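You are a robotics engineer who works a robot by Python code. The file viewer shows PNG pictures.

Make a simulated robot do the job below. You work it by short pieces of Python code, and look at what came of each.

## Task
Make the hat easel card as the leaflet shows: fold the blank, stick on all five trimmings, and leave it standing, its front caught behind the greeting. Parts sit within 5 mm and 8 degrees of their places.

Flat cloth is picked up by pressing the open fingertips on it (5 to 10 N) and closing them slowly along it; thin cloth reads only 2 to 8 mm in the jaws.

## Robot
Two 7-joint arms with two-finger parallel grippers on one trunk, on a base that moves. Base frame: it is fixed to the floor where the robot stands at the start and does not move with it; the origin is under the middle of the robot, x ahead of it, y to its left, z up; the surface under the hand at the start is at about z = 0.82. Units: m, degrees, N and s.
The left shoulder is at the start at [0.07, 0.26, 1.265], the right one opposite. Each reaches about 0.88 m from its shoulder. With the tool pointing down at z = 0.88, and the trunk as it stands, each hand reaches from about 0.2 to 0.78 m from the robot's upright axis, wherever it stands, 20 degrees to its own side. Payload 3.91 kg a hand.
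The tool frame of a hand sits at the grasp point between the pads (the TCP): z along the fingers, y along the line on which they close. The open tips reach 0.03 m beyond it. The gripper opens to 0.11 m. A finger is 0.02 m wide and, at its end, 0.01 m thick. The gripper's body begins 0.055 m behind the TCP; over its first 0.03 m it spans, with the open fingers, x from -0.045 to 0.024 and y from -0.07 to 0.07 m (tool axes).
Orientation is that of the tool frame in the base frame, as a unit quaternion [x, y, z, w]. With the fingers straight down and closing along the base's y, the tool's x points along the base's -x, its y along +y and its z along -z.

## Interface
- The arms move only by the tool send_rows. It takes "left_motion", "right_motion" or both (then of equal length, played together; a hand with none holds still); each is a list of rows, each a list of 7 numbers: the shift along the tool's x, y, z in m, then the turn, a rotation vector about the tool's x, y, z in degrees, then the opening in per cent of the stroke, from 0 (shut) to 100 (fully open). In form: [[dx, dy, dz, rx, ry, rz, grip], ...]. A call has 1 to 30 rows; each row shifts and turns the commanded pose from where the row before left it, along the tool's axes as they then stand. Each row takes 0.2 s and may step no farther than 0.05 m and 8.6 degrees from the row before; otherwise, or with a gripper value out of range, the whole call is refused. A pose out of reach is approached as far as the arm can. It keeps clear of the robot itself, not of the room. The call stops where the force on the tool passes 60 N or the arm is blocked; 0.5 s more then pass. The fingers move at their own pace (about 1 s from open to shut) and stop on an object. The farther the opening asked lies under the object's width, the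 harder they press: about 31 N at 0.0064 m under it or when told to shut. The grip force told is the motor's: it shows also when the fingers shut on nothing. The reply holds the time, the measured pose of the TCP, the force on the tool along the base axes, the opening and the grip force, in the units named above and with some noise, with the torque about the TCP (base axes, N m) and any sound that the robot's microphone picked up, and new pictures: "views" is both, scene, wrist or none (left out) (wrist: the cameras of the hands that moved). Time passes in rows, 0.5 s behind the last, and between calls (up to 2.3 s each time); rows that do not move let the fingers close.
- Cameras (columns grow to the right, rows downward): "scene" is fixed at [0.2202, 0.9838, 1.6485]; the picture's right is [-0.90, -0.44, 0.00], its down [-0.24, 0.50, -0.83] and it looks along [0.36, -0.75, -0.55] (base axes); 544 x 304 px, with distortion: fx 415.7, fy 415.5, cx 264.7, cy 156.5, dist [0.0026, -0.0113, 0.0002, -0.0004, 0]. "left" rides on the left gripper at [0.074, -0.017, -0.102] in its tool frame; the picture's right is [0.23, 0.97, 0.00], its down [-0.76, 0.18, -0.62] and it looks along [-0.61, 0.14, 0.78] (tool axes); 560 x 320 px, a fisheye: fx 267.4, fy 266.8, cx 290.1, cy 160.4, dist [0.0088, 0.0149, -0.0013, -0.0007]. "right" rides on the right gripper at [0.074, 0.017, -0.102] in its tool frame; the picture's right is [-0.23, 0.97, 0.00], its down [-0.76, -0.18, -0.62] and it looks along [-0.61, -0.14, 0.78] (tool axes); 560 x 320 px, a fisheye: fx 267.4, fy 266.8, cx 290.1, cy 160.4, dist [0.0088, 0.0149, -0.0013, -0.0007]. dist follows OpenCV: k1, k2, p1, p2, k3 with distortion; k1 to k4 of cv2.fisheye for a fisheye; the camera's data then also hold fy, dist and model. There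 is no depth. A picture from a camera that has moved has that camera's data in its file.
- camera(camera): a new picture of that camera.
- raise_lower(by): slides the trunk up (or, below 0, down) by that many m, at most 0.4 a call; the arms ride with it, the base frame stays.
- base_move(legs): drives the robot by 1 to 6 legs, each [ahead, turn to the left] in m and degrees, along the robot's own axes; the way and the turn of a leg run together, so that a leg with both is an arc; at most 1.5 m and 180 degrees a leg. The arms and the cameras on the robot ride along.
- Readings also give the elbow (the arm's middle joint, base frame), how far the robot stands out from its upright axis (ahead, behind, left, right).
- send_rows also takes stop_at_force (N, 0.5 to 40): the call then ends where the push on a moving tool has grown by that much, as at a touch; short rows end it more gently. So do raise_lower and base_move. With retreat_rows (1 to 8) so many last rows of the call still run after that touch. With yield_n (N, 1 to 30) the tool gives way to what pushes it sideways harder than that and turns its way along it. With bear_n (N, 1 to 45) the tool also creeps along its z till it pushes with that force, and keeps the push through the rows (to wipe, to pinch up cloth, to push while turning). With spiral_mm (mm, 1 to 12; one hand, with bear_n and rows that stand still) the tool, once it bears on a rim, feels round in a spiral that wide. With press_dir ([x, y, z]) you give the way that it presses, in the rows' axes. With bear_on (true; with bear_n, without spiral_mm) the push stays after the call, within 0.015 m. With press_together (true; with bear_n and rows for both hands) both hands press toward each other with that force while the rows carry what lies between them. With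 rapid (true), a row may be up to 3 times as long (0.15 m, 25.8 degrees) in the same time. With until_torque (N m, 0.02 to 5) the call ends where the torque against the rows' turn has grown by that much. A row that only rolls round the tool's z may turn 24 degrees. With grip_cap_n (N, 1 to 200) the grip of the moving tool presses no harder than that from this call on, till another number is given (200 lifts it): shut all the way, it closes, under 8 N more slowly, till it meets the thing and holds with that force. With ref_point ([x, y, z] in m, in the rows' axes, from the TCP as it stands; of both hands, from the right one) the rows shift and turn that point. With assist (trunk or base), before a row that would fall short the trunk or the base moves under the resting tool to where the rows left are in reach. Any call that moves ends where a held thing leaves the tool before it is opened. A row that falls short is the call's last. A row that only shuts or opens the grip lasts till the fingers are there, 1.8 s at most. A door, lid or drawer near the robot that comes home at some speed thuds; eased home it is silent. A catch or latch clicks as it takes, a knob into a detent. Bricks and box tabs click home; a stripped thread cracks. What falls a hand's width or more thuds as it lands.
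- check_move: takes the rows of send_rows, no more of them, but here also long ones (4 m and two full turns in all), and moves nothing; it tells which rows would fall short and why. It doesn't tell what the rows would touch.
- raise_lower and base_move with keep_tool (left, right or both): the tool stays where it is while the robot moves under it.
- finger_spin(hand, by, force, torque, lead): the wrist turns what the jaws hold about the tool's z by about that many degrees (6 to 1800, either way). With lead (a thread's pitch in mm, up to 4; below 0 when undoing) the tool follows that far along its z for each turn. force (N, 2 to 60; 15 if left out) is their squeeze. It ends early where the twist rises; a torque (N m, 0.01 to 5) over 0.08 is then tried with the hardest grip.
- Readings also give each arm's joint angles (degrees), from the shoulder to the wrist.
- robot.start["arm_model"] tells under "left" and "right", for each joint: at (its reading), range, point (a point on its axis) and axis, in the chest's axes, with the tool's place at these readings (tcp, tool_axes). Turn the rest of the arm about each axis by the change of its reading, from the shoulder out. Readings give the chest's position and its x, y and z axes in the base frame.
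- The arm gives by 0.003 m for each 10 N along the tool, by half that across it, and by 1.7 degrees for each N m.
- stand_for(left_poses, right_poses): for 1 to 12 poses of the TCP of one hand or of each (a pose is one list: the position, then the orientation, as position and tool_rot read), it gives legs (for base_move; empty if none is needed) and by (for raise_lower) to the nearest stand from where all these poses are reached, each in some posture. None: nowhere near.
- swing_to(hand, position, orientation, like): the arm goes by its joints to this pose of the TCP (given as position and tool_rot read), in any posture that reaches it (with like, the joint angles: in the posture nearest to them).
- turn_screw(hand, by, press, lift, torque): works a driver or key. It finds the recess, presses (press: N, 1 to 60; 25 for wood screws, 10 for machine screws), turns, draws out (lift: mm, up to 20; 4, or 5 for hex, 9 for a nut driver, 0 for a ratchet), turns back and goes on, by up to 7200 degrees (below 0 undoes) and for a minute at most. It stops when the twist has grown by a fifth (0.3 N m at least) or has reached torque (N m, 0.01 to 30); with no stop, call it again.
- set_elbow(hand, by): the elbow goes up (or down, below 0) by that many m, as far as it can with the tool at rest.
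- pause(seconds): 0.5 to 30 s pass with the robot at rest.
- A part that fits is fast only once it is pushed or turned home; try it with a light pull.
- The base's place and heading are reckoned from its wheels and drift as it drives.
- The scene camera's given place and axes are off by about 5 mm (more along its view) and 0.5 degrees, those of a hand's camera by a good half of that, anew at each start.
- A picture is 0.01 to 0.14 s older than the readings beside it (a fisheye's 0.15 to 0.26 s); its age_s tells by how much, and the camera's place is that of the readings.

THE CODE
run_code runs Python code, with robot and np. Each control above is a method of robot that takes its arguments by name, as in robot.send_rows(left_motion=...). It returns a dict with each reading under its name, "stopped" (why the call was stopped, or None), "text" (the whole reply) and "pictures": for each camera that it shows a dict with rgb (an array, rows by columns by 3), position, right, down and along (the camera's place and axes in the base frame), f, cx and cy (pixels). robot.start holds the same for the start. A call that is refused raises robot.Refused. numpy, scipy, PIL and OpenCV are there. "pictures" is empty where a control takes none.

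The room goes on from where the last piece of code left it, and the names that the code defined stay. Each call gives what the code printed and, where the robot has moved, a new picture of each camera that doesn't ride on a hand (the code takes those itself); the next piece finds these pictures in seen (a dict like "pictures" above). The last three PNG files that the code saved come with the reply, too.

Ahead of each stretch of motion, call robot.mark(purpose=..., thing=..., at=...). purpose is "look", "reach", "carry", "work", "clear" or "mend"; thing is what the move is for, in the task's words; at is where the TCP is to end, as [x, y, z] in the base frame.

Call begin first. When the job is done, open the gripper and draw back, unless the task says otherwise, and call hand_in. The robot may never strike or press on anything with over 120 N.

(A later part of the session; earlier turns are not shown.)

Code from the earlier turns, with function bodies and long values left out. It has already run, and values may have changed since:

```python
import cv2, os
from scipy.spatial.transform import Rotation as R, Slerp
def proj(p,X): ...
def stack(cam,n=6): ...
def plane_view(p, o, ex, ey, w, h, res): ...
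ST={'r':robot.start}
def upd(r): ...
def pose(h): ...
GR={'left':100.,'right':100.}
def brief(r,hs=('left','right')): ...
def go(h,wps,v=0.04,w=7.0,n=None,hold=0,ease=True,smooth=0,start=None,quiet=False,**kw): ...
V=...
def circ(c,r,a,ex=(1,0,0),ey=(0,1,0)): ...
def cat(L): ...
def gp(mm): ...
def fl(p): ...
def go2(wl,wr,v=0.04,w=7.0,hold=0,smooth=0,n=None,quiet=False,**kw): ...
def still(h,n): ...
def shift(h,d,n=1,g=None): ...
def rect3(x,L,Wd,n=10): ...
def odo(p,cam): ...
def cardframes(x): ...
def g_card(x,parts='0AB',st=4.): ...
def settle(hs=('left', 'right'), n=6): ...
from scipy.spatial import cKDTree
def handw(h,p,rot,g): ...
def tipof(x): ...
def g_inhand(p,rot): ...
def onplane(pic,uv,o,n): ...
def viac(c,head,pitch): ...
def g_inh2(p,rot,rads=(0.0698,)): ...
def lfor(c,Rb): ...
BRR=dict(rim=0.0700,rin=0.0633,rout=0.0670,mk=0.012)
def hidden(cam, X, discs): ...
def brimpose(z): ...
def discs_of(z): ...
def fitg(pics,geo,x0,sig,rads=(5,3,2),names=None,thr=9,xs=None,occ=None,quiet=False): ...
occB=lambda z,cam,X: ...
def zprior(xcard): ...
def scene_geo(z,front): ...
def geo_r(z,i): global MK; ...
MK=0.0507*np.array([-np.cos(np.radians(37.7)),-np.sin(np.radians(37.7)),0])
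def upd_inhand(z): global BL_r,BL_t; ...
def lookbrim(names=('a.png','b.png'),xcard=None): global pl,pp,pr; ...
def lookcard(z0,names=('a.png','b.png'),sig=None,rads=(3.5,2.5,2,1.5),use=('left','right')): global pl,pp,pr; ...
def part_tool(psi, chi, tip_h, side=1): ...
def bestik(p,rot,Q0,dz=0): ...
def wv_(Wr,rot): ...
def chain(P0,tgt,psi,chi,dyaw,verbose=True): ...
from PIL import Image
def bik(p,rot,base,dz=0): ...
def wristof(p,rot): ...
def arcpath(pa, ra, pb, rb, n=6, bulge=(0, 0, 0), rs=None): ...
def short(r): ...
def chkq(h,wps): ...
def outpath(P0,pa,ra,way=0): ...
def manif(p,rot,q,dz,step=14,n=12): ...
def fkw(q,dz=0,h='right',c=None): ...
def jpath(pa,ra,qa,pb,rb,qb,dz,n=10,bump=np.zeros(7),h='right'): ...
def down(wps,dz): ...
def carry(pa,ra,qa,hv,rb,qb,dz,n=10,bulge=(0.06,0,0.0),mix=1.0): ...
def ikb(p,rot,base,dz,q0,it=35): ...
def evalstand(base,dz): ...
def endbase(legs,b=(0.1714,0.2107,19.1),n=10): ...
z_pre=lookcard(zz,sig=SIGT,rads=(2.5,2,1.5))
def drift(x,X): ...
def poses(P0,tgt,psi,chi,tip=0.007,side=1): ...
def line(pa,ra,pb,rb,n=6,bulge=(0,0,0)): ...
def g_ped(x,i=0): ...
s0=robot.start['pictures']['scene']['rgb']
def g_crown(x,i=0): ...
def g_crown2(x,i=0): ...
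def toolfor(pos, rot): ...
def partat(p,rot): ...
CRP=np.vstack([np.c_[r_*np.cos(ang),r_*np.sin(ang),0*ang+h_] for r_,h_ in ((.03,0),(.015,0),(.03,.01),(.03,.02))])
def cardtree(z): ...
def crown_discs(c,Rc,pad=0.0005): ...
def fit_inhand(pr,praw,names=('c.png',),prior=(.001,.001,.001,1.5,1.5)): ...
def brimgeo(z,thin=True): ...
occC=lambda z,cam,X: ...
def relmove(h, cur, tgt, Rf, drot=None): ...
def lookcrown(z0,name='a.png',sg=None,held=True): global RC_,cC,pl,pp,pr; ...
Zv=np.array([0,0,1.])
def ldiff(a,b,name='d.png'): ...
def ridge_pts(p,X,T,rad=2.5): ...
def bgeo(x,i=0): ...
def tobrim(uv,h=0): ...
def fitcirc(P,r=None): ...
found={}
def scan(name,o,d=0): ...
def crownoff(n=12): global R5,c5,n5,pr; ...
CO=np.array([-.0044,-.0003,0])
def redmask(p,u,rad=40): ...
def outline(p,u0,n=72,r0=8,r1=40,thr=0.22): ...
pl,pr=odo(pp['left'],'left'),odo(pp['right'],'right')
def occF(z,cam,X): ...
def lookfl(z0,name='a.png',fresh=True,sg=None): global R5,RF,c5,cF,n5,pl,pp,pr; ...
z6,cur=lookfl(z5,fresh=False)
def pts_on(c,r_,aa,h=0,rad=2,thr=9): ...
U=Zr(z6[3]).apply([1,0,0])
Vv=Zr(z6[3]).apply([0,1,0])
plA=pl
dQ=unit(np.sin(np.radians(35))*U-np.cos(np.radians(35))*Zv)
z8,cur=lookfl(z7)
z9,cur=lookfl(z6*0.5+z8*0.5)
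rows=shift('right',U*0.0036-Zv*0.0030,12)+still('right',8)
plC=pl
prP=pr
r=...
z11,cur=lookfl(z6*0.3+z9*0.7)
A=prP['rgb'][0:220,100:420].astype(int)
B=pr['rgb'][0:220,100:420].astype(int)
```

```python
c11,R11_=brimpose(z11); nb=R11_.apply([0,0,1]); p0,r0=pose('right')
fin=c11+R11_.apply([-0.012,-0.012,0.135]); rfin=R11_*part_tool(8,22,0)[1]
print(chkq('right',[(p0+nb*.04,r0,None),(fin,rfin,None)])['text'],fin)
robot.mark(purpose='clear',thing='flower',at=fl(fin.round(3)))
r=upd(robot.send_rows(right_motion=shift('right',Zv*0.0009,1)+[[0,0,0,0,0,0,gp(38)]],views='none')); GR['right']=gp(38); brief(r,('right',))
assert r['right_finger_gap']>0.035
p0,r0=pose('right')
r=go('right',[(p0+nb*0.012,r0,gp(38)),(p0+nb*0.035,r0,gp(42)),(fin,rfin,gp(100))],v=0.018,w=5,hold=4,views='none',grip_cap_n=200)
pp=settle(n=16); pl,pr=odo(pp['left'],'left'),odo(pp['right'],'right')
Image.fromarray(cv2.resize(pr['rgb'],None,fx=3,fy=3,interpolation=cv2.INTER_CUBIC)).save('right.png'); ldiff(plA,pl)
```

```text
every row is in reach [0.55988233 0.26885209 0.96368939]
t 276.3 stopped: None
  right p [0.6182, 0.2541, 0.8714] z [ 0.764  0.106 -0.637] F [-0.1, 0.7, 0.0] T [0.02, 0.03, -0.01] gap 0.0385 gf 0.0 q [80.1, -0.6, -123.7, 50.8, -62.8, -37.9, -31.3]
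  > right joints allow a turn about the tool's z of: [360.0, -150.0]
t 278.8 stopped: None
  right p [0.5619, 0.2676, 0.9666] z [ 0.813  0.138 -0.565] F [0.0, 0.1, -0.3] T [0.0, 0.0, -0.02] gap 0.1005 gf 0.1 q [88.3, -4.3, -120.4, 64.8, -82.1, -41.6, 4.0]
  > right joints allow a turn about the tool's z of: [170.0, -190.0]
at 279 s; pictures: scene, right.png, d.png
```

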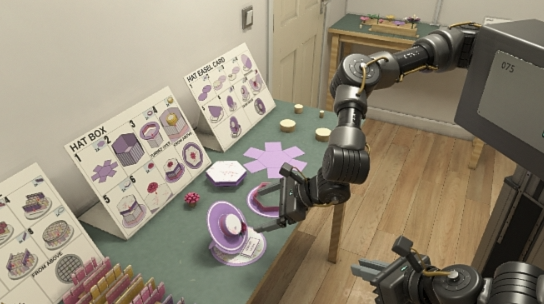

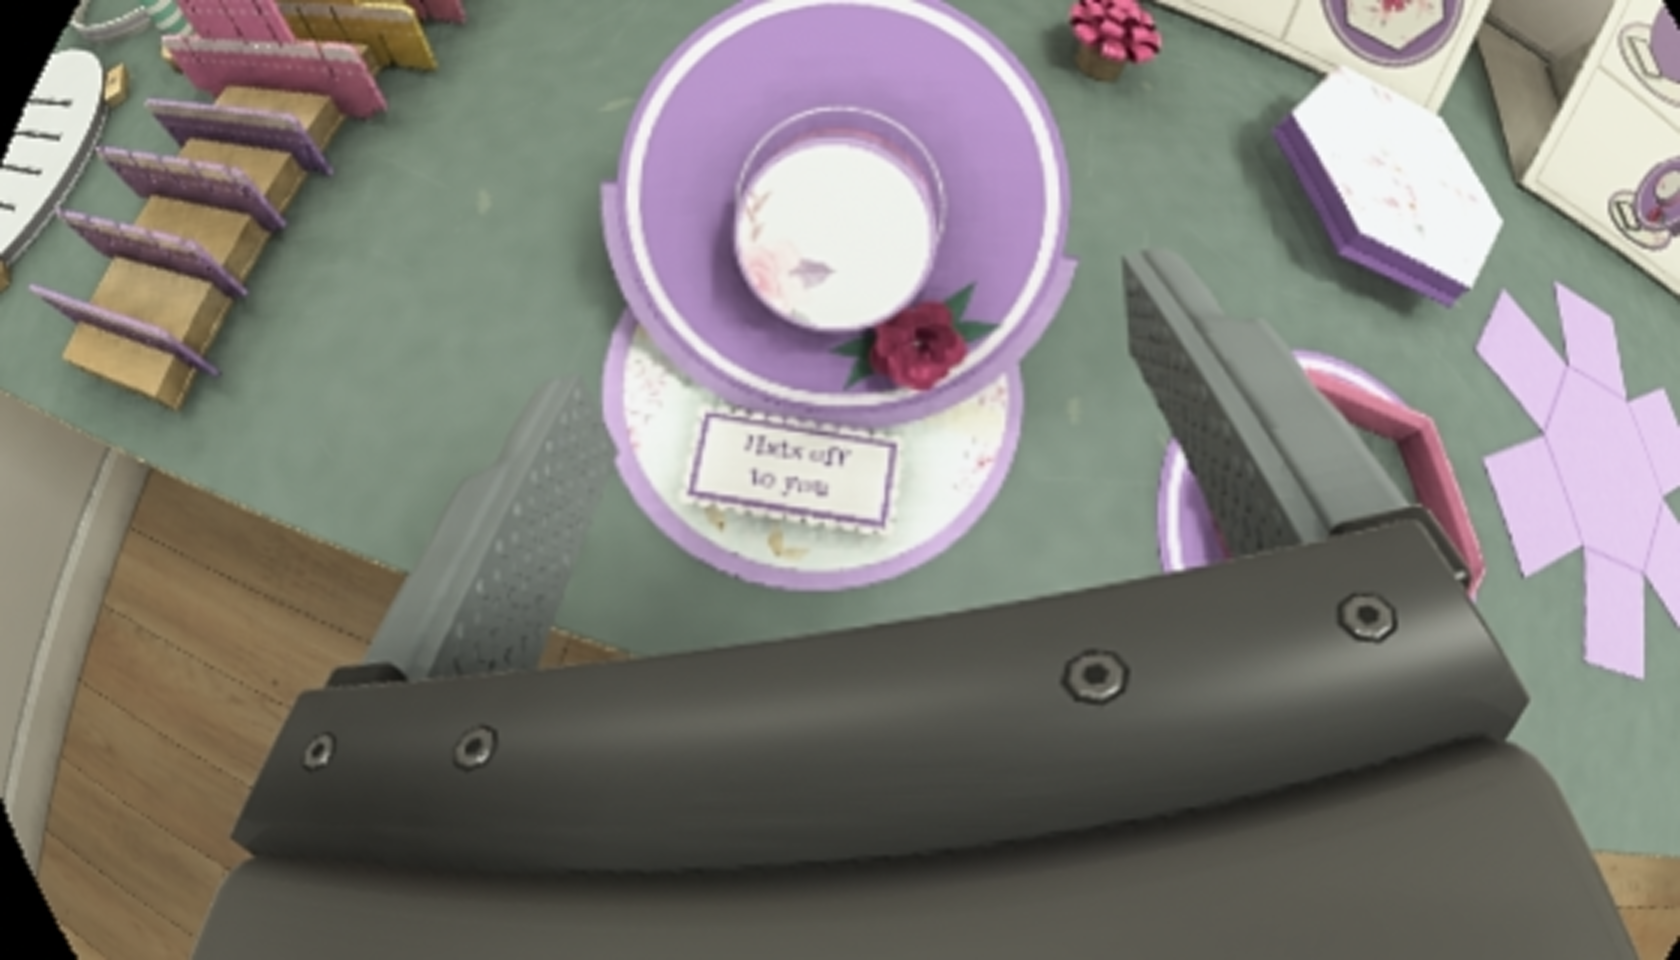

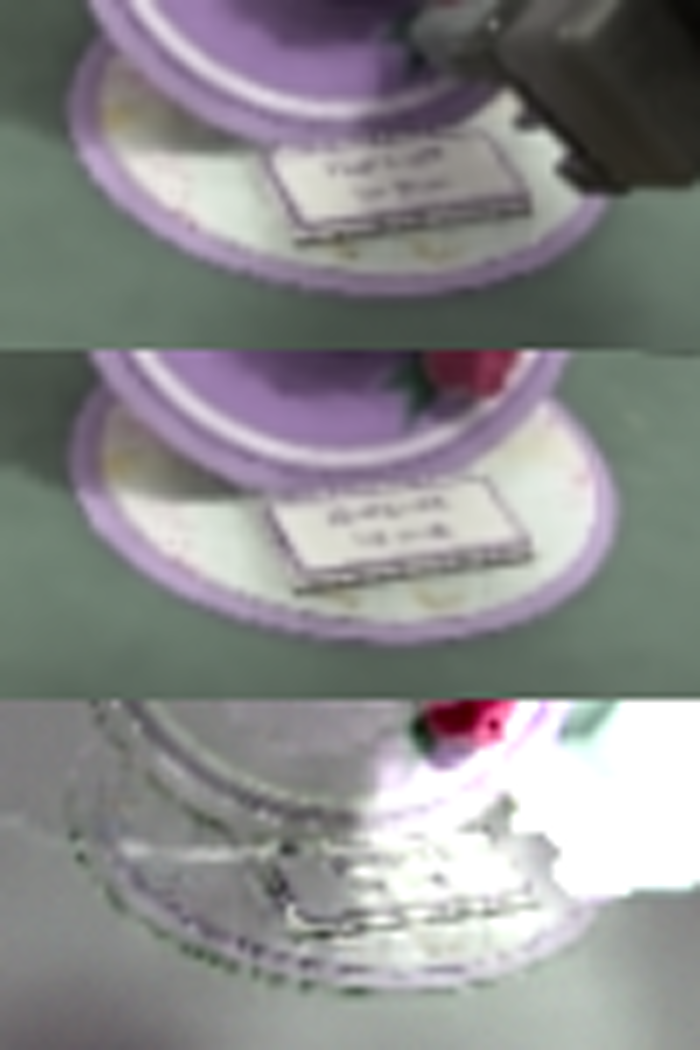

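```python
def occE(z,cam,X):
    c,Rr=brimpose(z); return hidden(cam,X,discs_of(z)+crown_discs(c+Rr.apply(CO),Rr,0.001)+[(c+Rr.apply(MK+[0,0,h_]),Rr,0.018,-1,1) for h_ in (0.002,0.007,0.012)])
def geoE(z,i):
    c,T,ridge,TA,TB=cardframes(z[:8]); cb_,Rb_=brimpose(z); L=[g_card(z[:8],'0AB',3.)]
    X,Tn=rect3([z[14],z[15],.0064,z[16]],0.062,0.026); L.append((T.apply(X)+c,T.apply(Tn)))
    X,Tn=circ([z[17],z[18],0.001],0.0695,np.arange(70,290,3.)); L.append((T.apply(X)+c,T.apply(Tn)))
    for rr,aa in ((BRR['rim'],np.arange(0,360,3.)),(BRR['rin'],np.arange(0,360,3.))):
        X,Tn=circ([0,0,0],rr,aa); L.append((Rb_.apply(X)+cb_,Rb_.apply(Tn)))
    return cat(L)
z0=np.r_[z_pre,-.0375,.0013,0,-.0005,-.0012]; z0[:4]=[0.638,0.2885,0.8205,5.8]
zE=fitg([(pr,'right'),(pl,'left')],geoE,z0,[.003,.003,.001,1,.3,.3,.5,.4,.001,.001,.0004,.2,.2,.5,.002,.002,2,.002,.002],rads=(3,2,1.5,1.2),names=['a.png',None],occ=occE)
print('card',zE[:8].round(4),'tip',tipof(zE[:8]),'brim',(zE[8:11]*1000).round(1),'greeting',(zE[14:16]*1000).round(1),zE[16].round(1),'liner',(zE[17:]*1000).round(1))
c5,R5=brimpose(zE); n5=R5.apply([0,0,1]); print('camera',R5.inv().apply(pr['position']-c5).round(3))
X,T=circ([0,0,0],0.0314,np.arange(-75,70,2.)); print('thin',fitcirc(tobrim(ridge_pts(pr,R5.apply(X)+c5,R5.apply(T),2.0)),0.0314))
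print('crown top',fitcirc(tobrim(pts_on(CO,0.0273,np.arange(0,360,3.),0.0201,1.5),0.0201)))
u0=proj(pr,(c5+R5.apply(MK+[0,0,.004]))[None])[0]; ol=outline(pr,u0,r0=6,r1=22,thr=0.2); P=tobrim(ol,0.004); print('flower',fitcirc(P-MK[:2]))
c,T,ridge,TA,TB=cardframes(zE[:8])
A=plane_view(pr,c5+R5.apply([.08,.08,0]),R5.apply([0,-1,0]),R5.apply([-1,0,0]),0.16,0.16,0.0002)
B=plane_view(pr,c+T.apply([.05,.08,.004]),T.apply([0,-1,0]),T.apply([-1,0,0]),0.16,0.16,0.0002)
Image.fromarray(np.hstack([A,B])).save('b.png')
for k,p in found.items():
    if p['rgb'].shape[0]==320:
        X=np.array([[0.96,-0.37,0.92]]); d=X[0]-p['position']; u=proj(p,X)[0]
        if d@p['along']>0 and 40<u[0]<520 and 20<u[1]<200 and np.linalg.norm(d)<0.45: print(k,u.round(),np.linalg.norm(d).round(2))
```

```text
fit right n 389 med 0.11 shift [ 1.4 -0.5  0.6]
fit left n 275 med 0.17 shift [-1.5  0.6 -0.3]
card [  0.6392   0.2878   0.8202   6.2818   0.3878   0.4601 125.4457 102.8971] tip [-20.4   0.    1.9] brim [ 1.1 -0.1  2.4] greeting [-37.1   1.5] -0.3 liner [-0.3 -1.3]
camera [ 0.053 -0.006  0.243]
thin (array([-1.17,  0.67]), np.float64(0.09))
crown top (array([-5.66, -0.02, 27.9 ]), np.float64(0.58))
flower (array([-0.9 ,  0.65, 14.54]), np.float64(1.1))
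R3 [364. 158.] 0.19
V/R2/0 [270.  82.] 0.33
V/R3/0 [364. 158.] 0.19
c3 [360. 156.] 0.18
at 279 s; pictures: a.png, b.png
```

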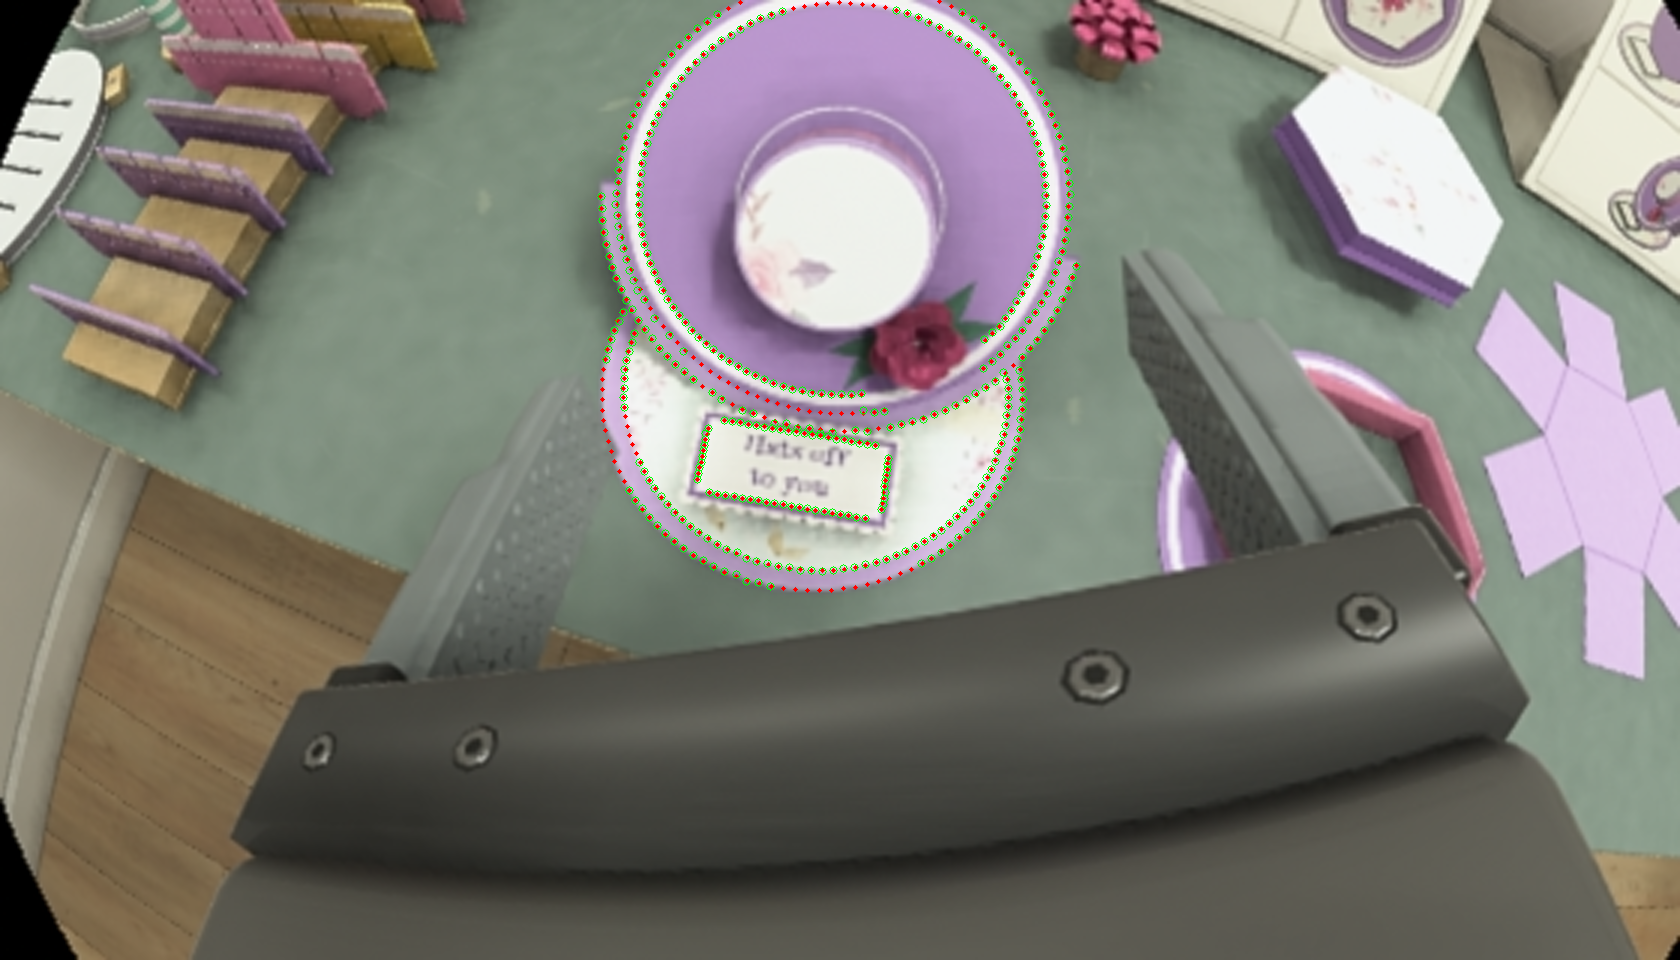

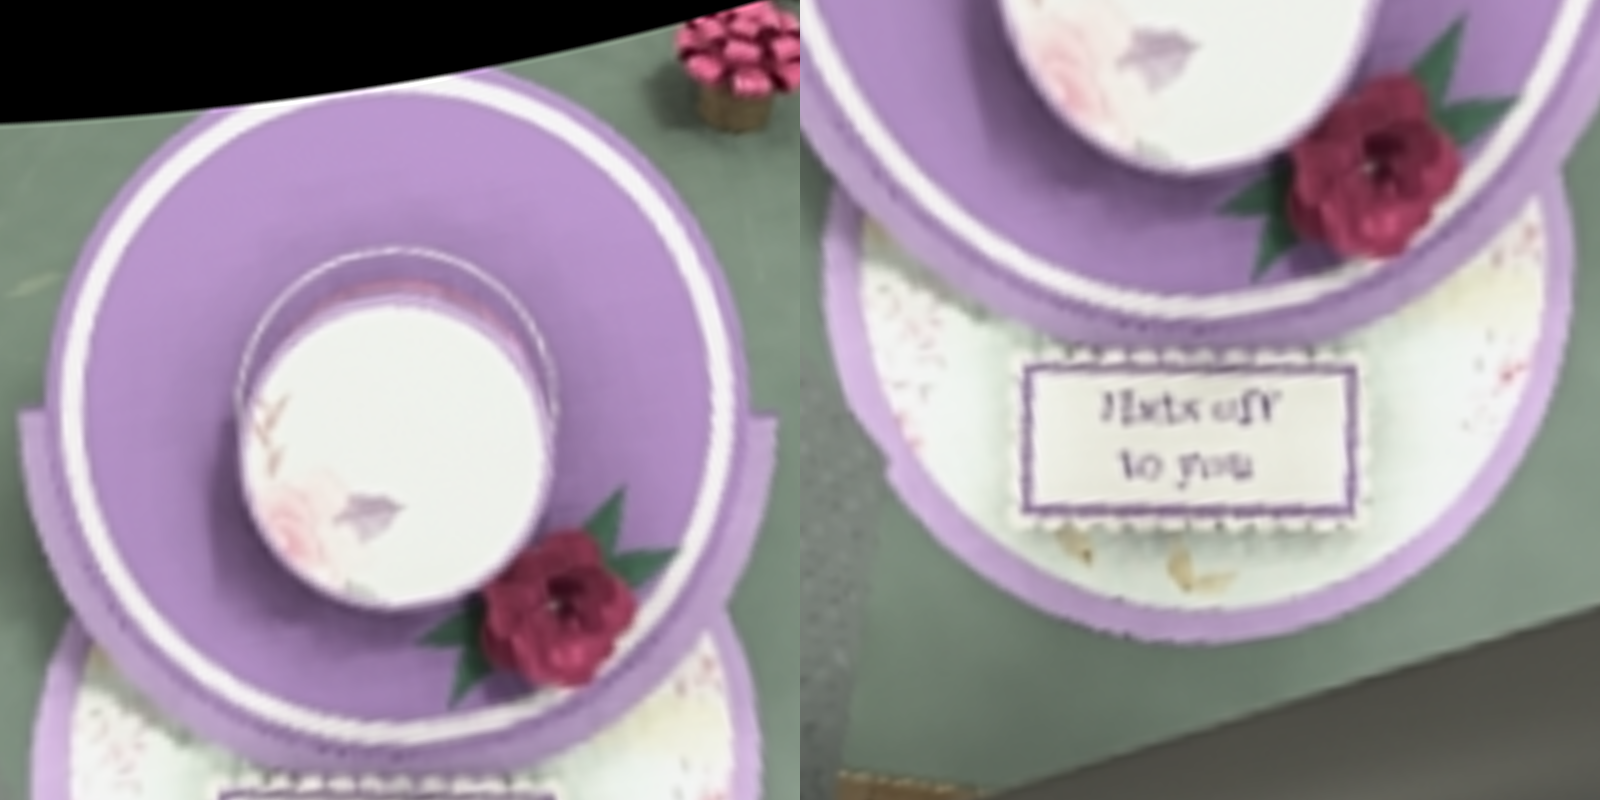

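```python
Image.fromarray(cv2.resize(V['R3'][0]['rgb'],None,fx=3,fy=3,interpolation=cv2.INTER_CUBIC)).save('a.png')
s1=stack('scene',8)['rgb']
Image.fromarray(cv2.resize(np.hstack([s0[60:304,0:380],s1[60:304,0:380]]),None,fx=2.4,fy=2.4,interpolation=cv2.INTER_CUBIC)).save('b.png')
A=handw('right',*pose('right'),0.11); print('hand to card mm',cardtree(zE[:14]).query(A)[0].min()*1000, cKDTree(c5+R5.apply(CRP+CO)).query(A)[0].min()*1000)
brief(ST['r'])
```

```text
hand to card mm 104.24653656216748 88.47437779650922
t 278.8 stopped: None
  left p [0.27745 0.41303 1.03011] z [ 0.8   -0.377 -0.467] F [0.0, -0.7, -0.7] T [0.0, 0.01, 0.03] gap 0.013 gf 0.1 q [85.5, 48.0, -107.8, 99.1, -10.6, 15.0, -105.6]
  right p [0.56128 0.26786 0.96679] z [ 0.814  0.139 -0.563] F [0.0, 0.1, -0.3] T [0.0, 0.0, -0.02] gap 0.1005 gf 0.1 q [88.3, -4.3, -120.4, 64.8, -82.1, -41.6, 4.0]
  > right joints allow a turn about the tool's z of: [170.0, -190.0]
at 279 s; pictures: a.png, b.png
```

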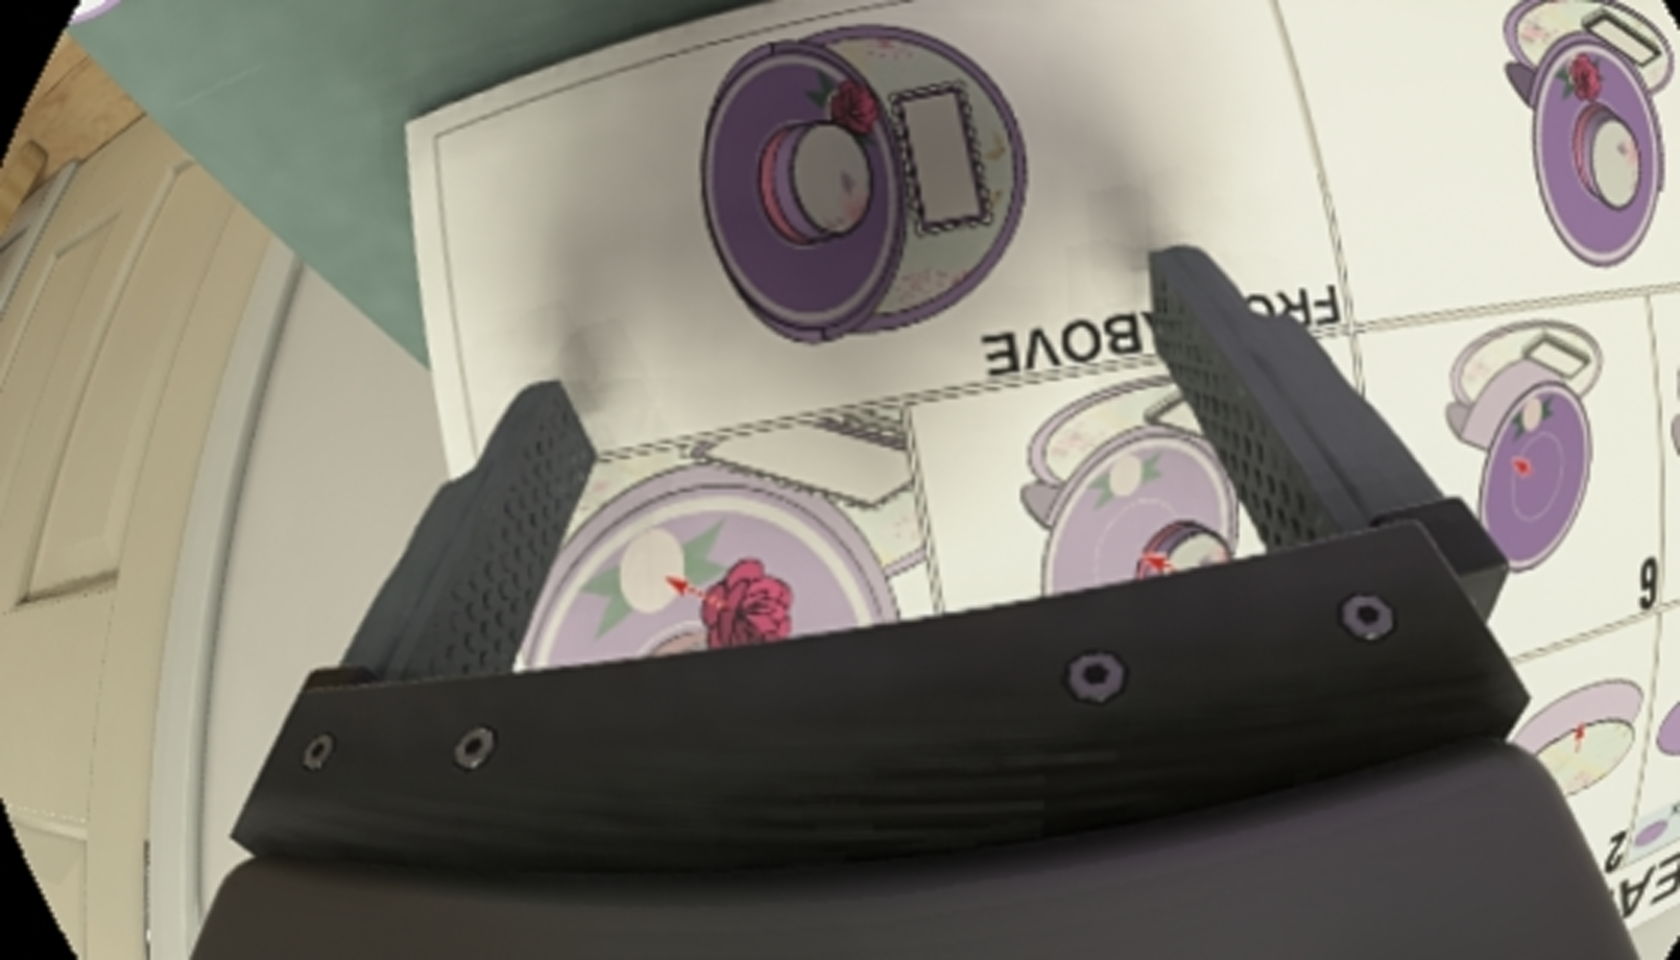

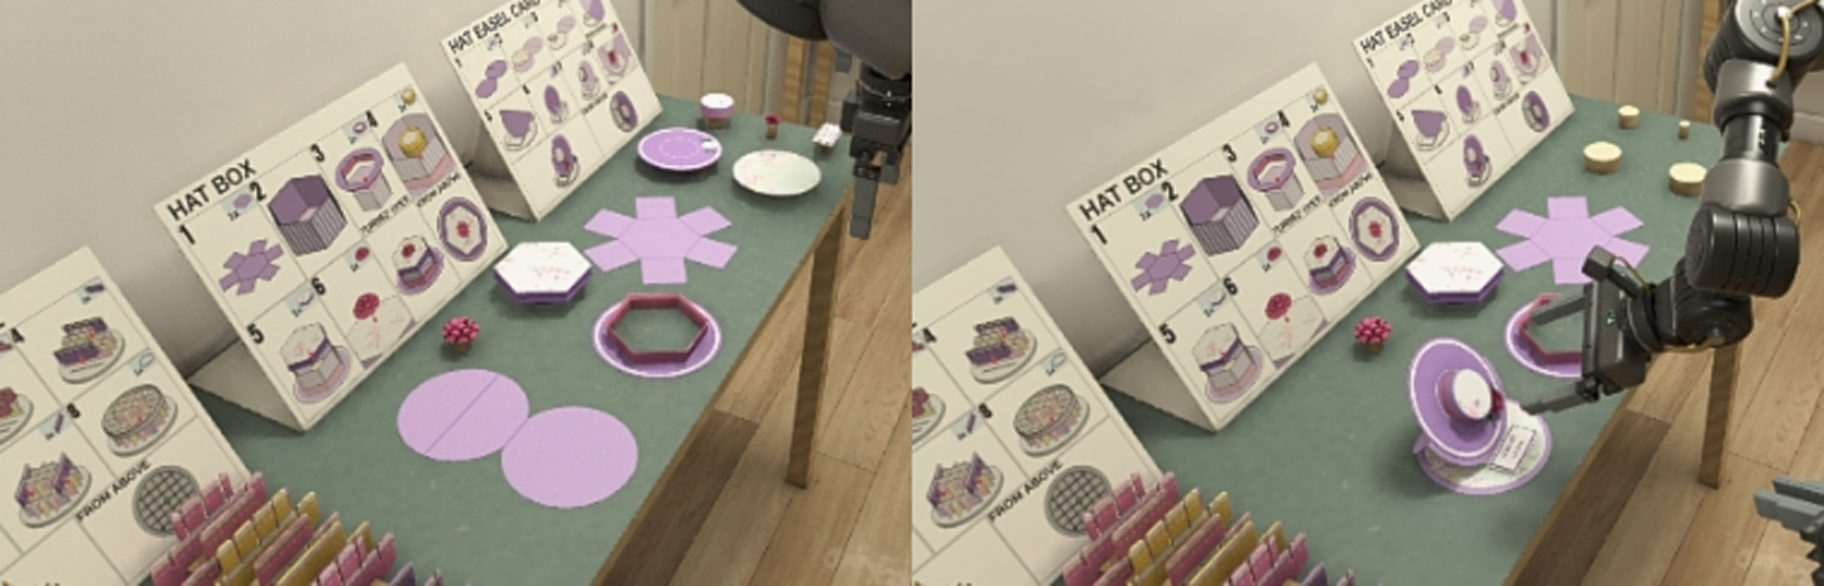

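```python
p0,r0=pose('right'); pl0,rl0=pose('left')
pe=p0+[-0.035,-0.07,0.055]; re_=R.from_rotvec([0,0,8],degrees=True)*R.from_rotvec(r0.apply([0,-1,0])*6,degrees=True)*r0
t=chkq('right',[(pe,re_,None)])['text']; print(t,re_.apply([0,0,1]).round(2))
if 'every' in t:
    robot.mark(purpose='clear',thing='hat easel card',at=fl(pe.round(3)))
    r=go2([(pl0,rl0,100.0)],[(pe,re_,100.0)],v=0.025,w=5,hold=3,views='none')
    pp=settle(n=8); pl,pr=odo(pp['left'],'left'),odo(pp['right'],'right')
    zF=fitg([(pr,'right')],geoE,zE,[.003,.003,.002,1,.3,.3,.5,.4,.001,.001,.0004,.2,.2,.5,.002,.002,2,.002,.002],rads=(3,2,1.5,1.2),occ=occE)
    print('card',zF[:8].round(4),'tip',tipof(zF[:8]),'brim',(zF[8:11]*1000).round(1),'greeting',(zF[14:16]*1000).round(1),zF[16].round(1))
    Image.fromarray(cv2.resize(pr['rgb'],None,fx=3,fy=3,interpolation=cv2.INTER_CUBIC)).save('right.png')
```

```text
every row is in reach [ 0.74  0.2  -0.64]
t 280.6 stopped: None
  left p [0.2775, 0.4123, 1.0302] z [ 0.798 -0.379 -0.468] F [-0.3, 0.1, 0.3] T [-0.01, 0.03, 0.0] gap 0.11 gf 0.1 q [86.1, 48.3, -107.5, 99.6, -11.2, 15.0, -105.1]
  right p [0.5239, 0.2006, 1.023] z [ 0.742  0.194 -0.642] F [0.2, 0.1, 0.5] T [0.03, 0.0, 0.02] gap 0.1093 gf 0.2 q [105.6, 0.3, -128.6, 99.5, -82.7, -29.1, 21.9]
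  > left joints allow a turn about the tool's z of: [70.0, -290.0]
  > right joints allow a turn about the tool's z of: [150.0, -200.0]
fit right n 343 med 0.09 shift [ 0.3 -0.1  0.2]
card [  0.6365   0.2887   0.8194   6.2849   0.3132   0.338  125.3251 102.7571] tip [-20.5   0.    2.2] brim [ 1.2 -0.2  2.6] greeting [-37.    1.6] -0.1
at 281 s; pictures: scene, right.png
```

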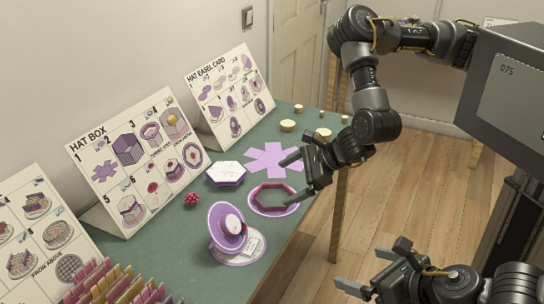

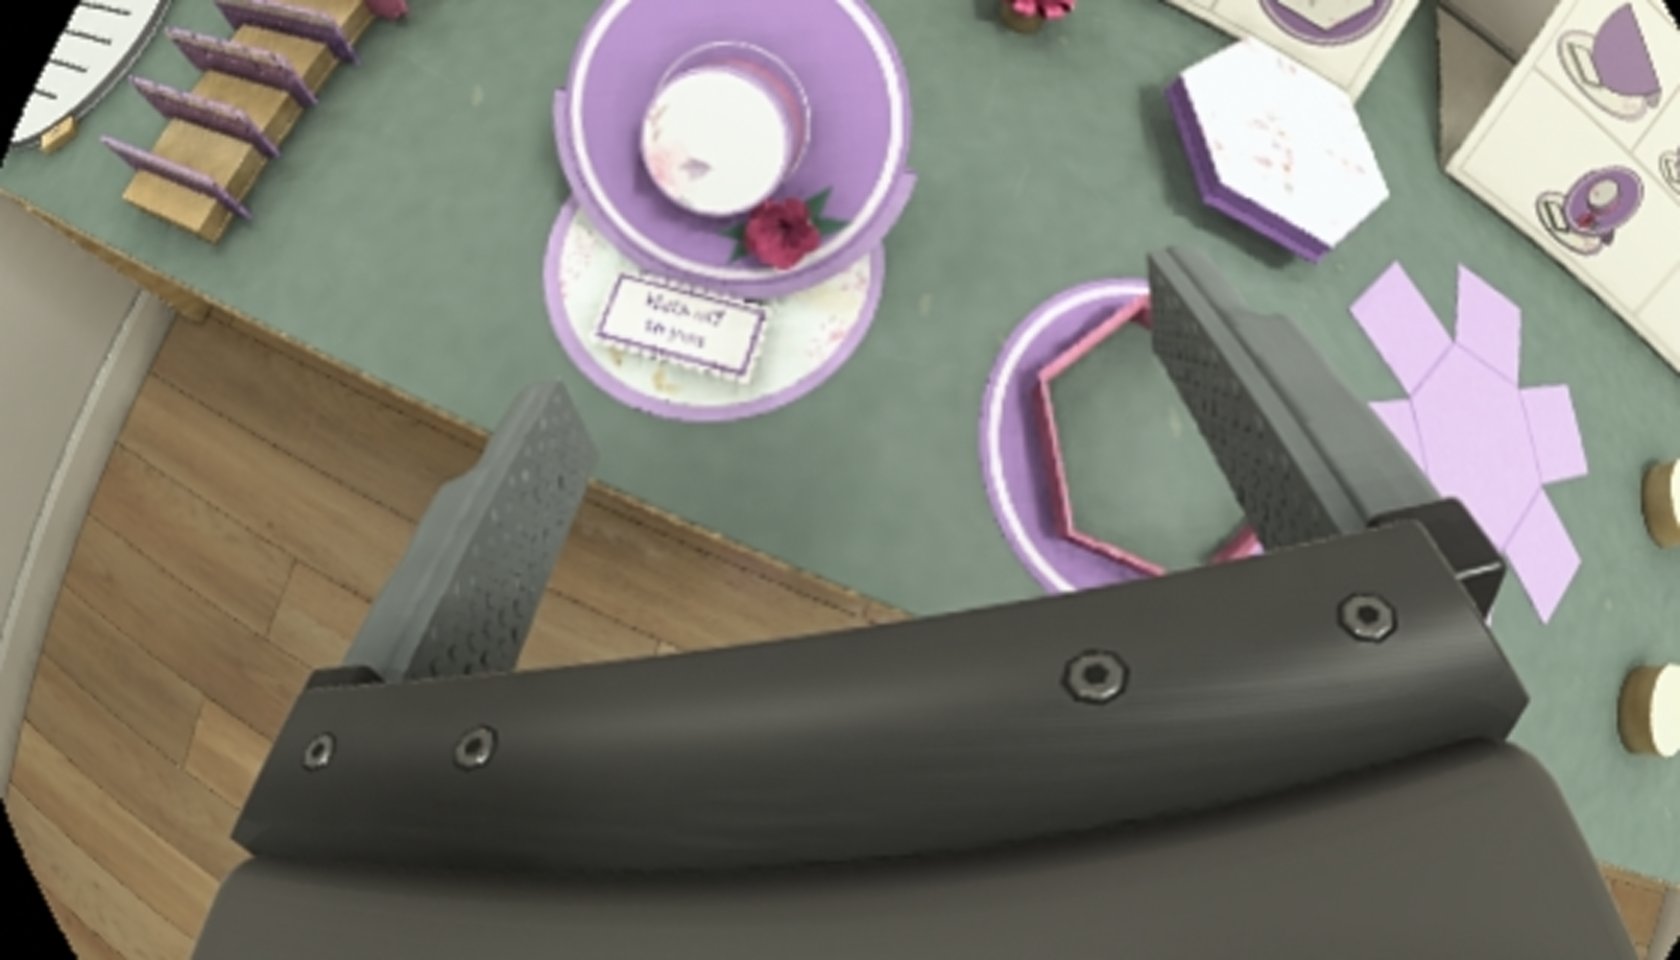

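Request:
hand_in()

```text
Handed in.
```

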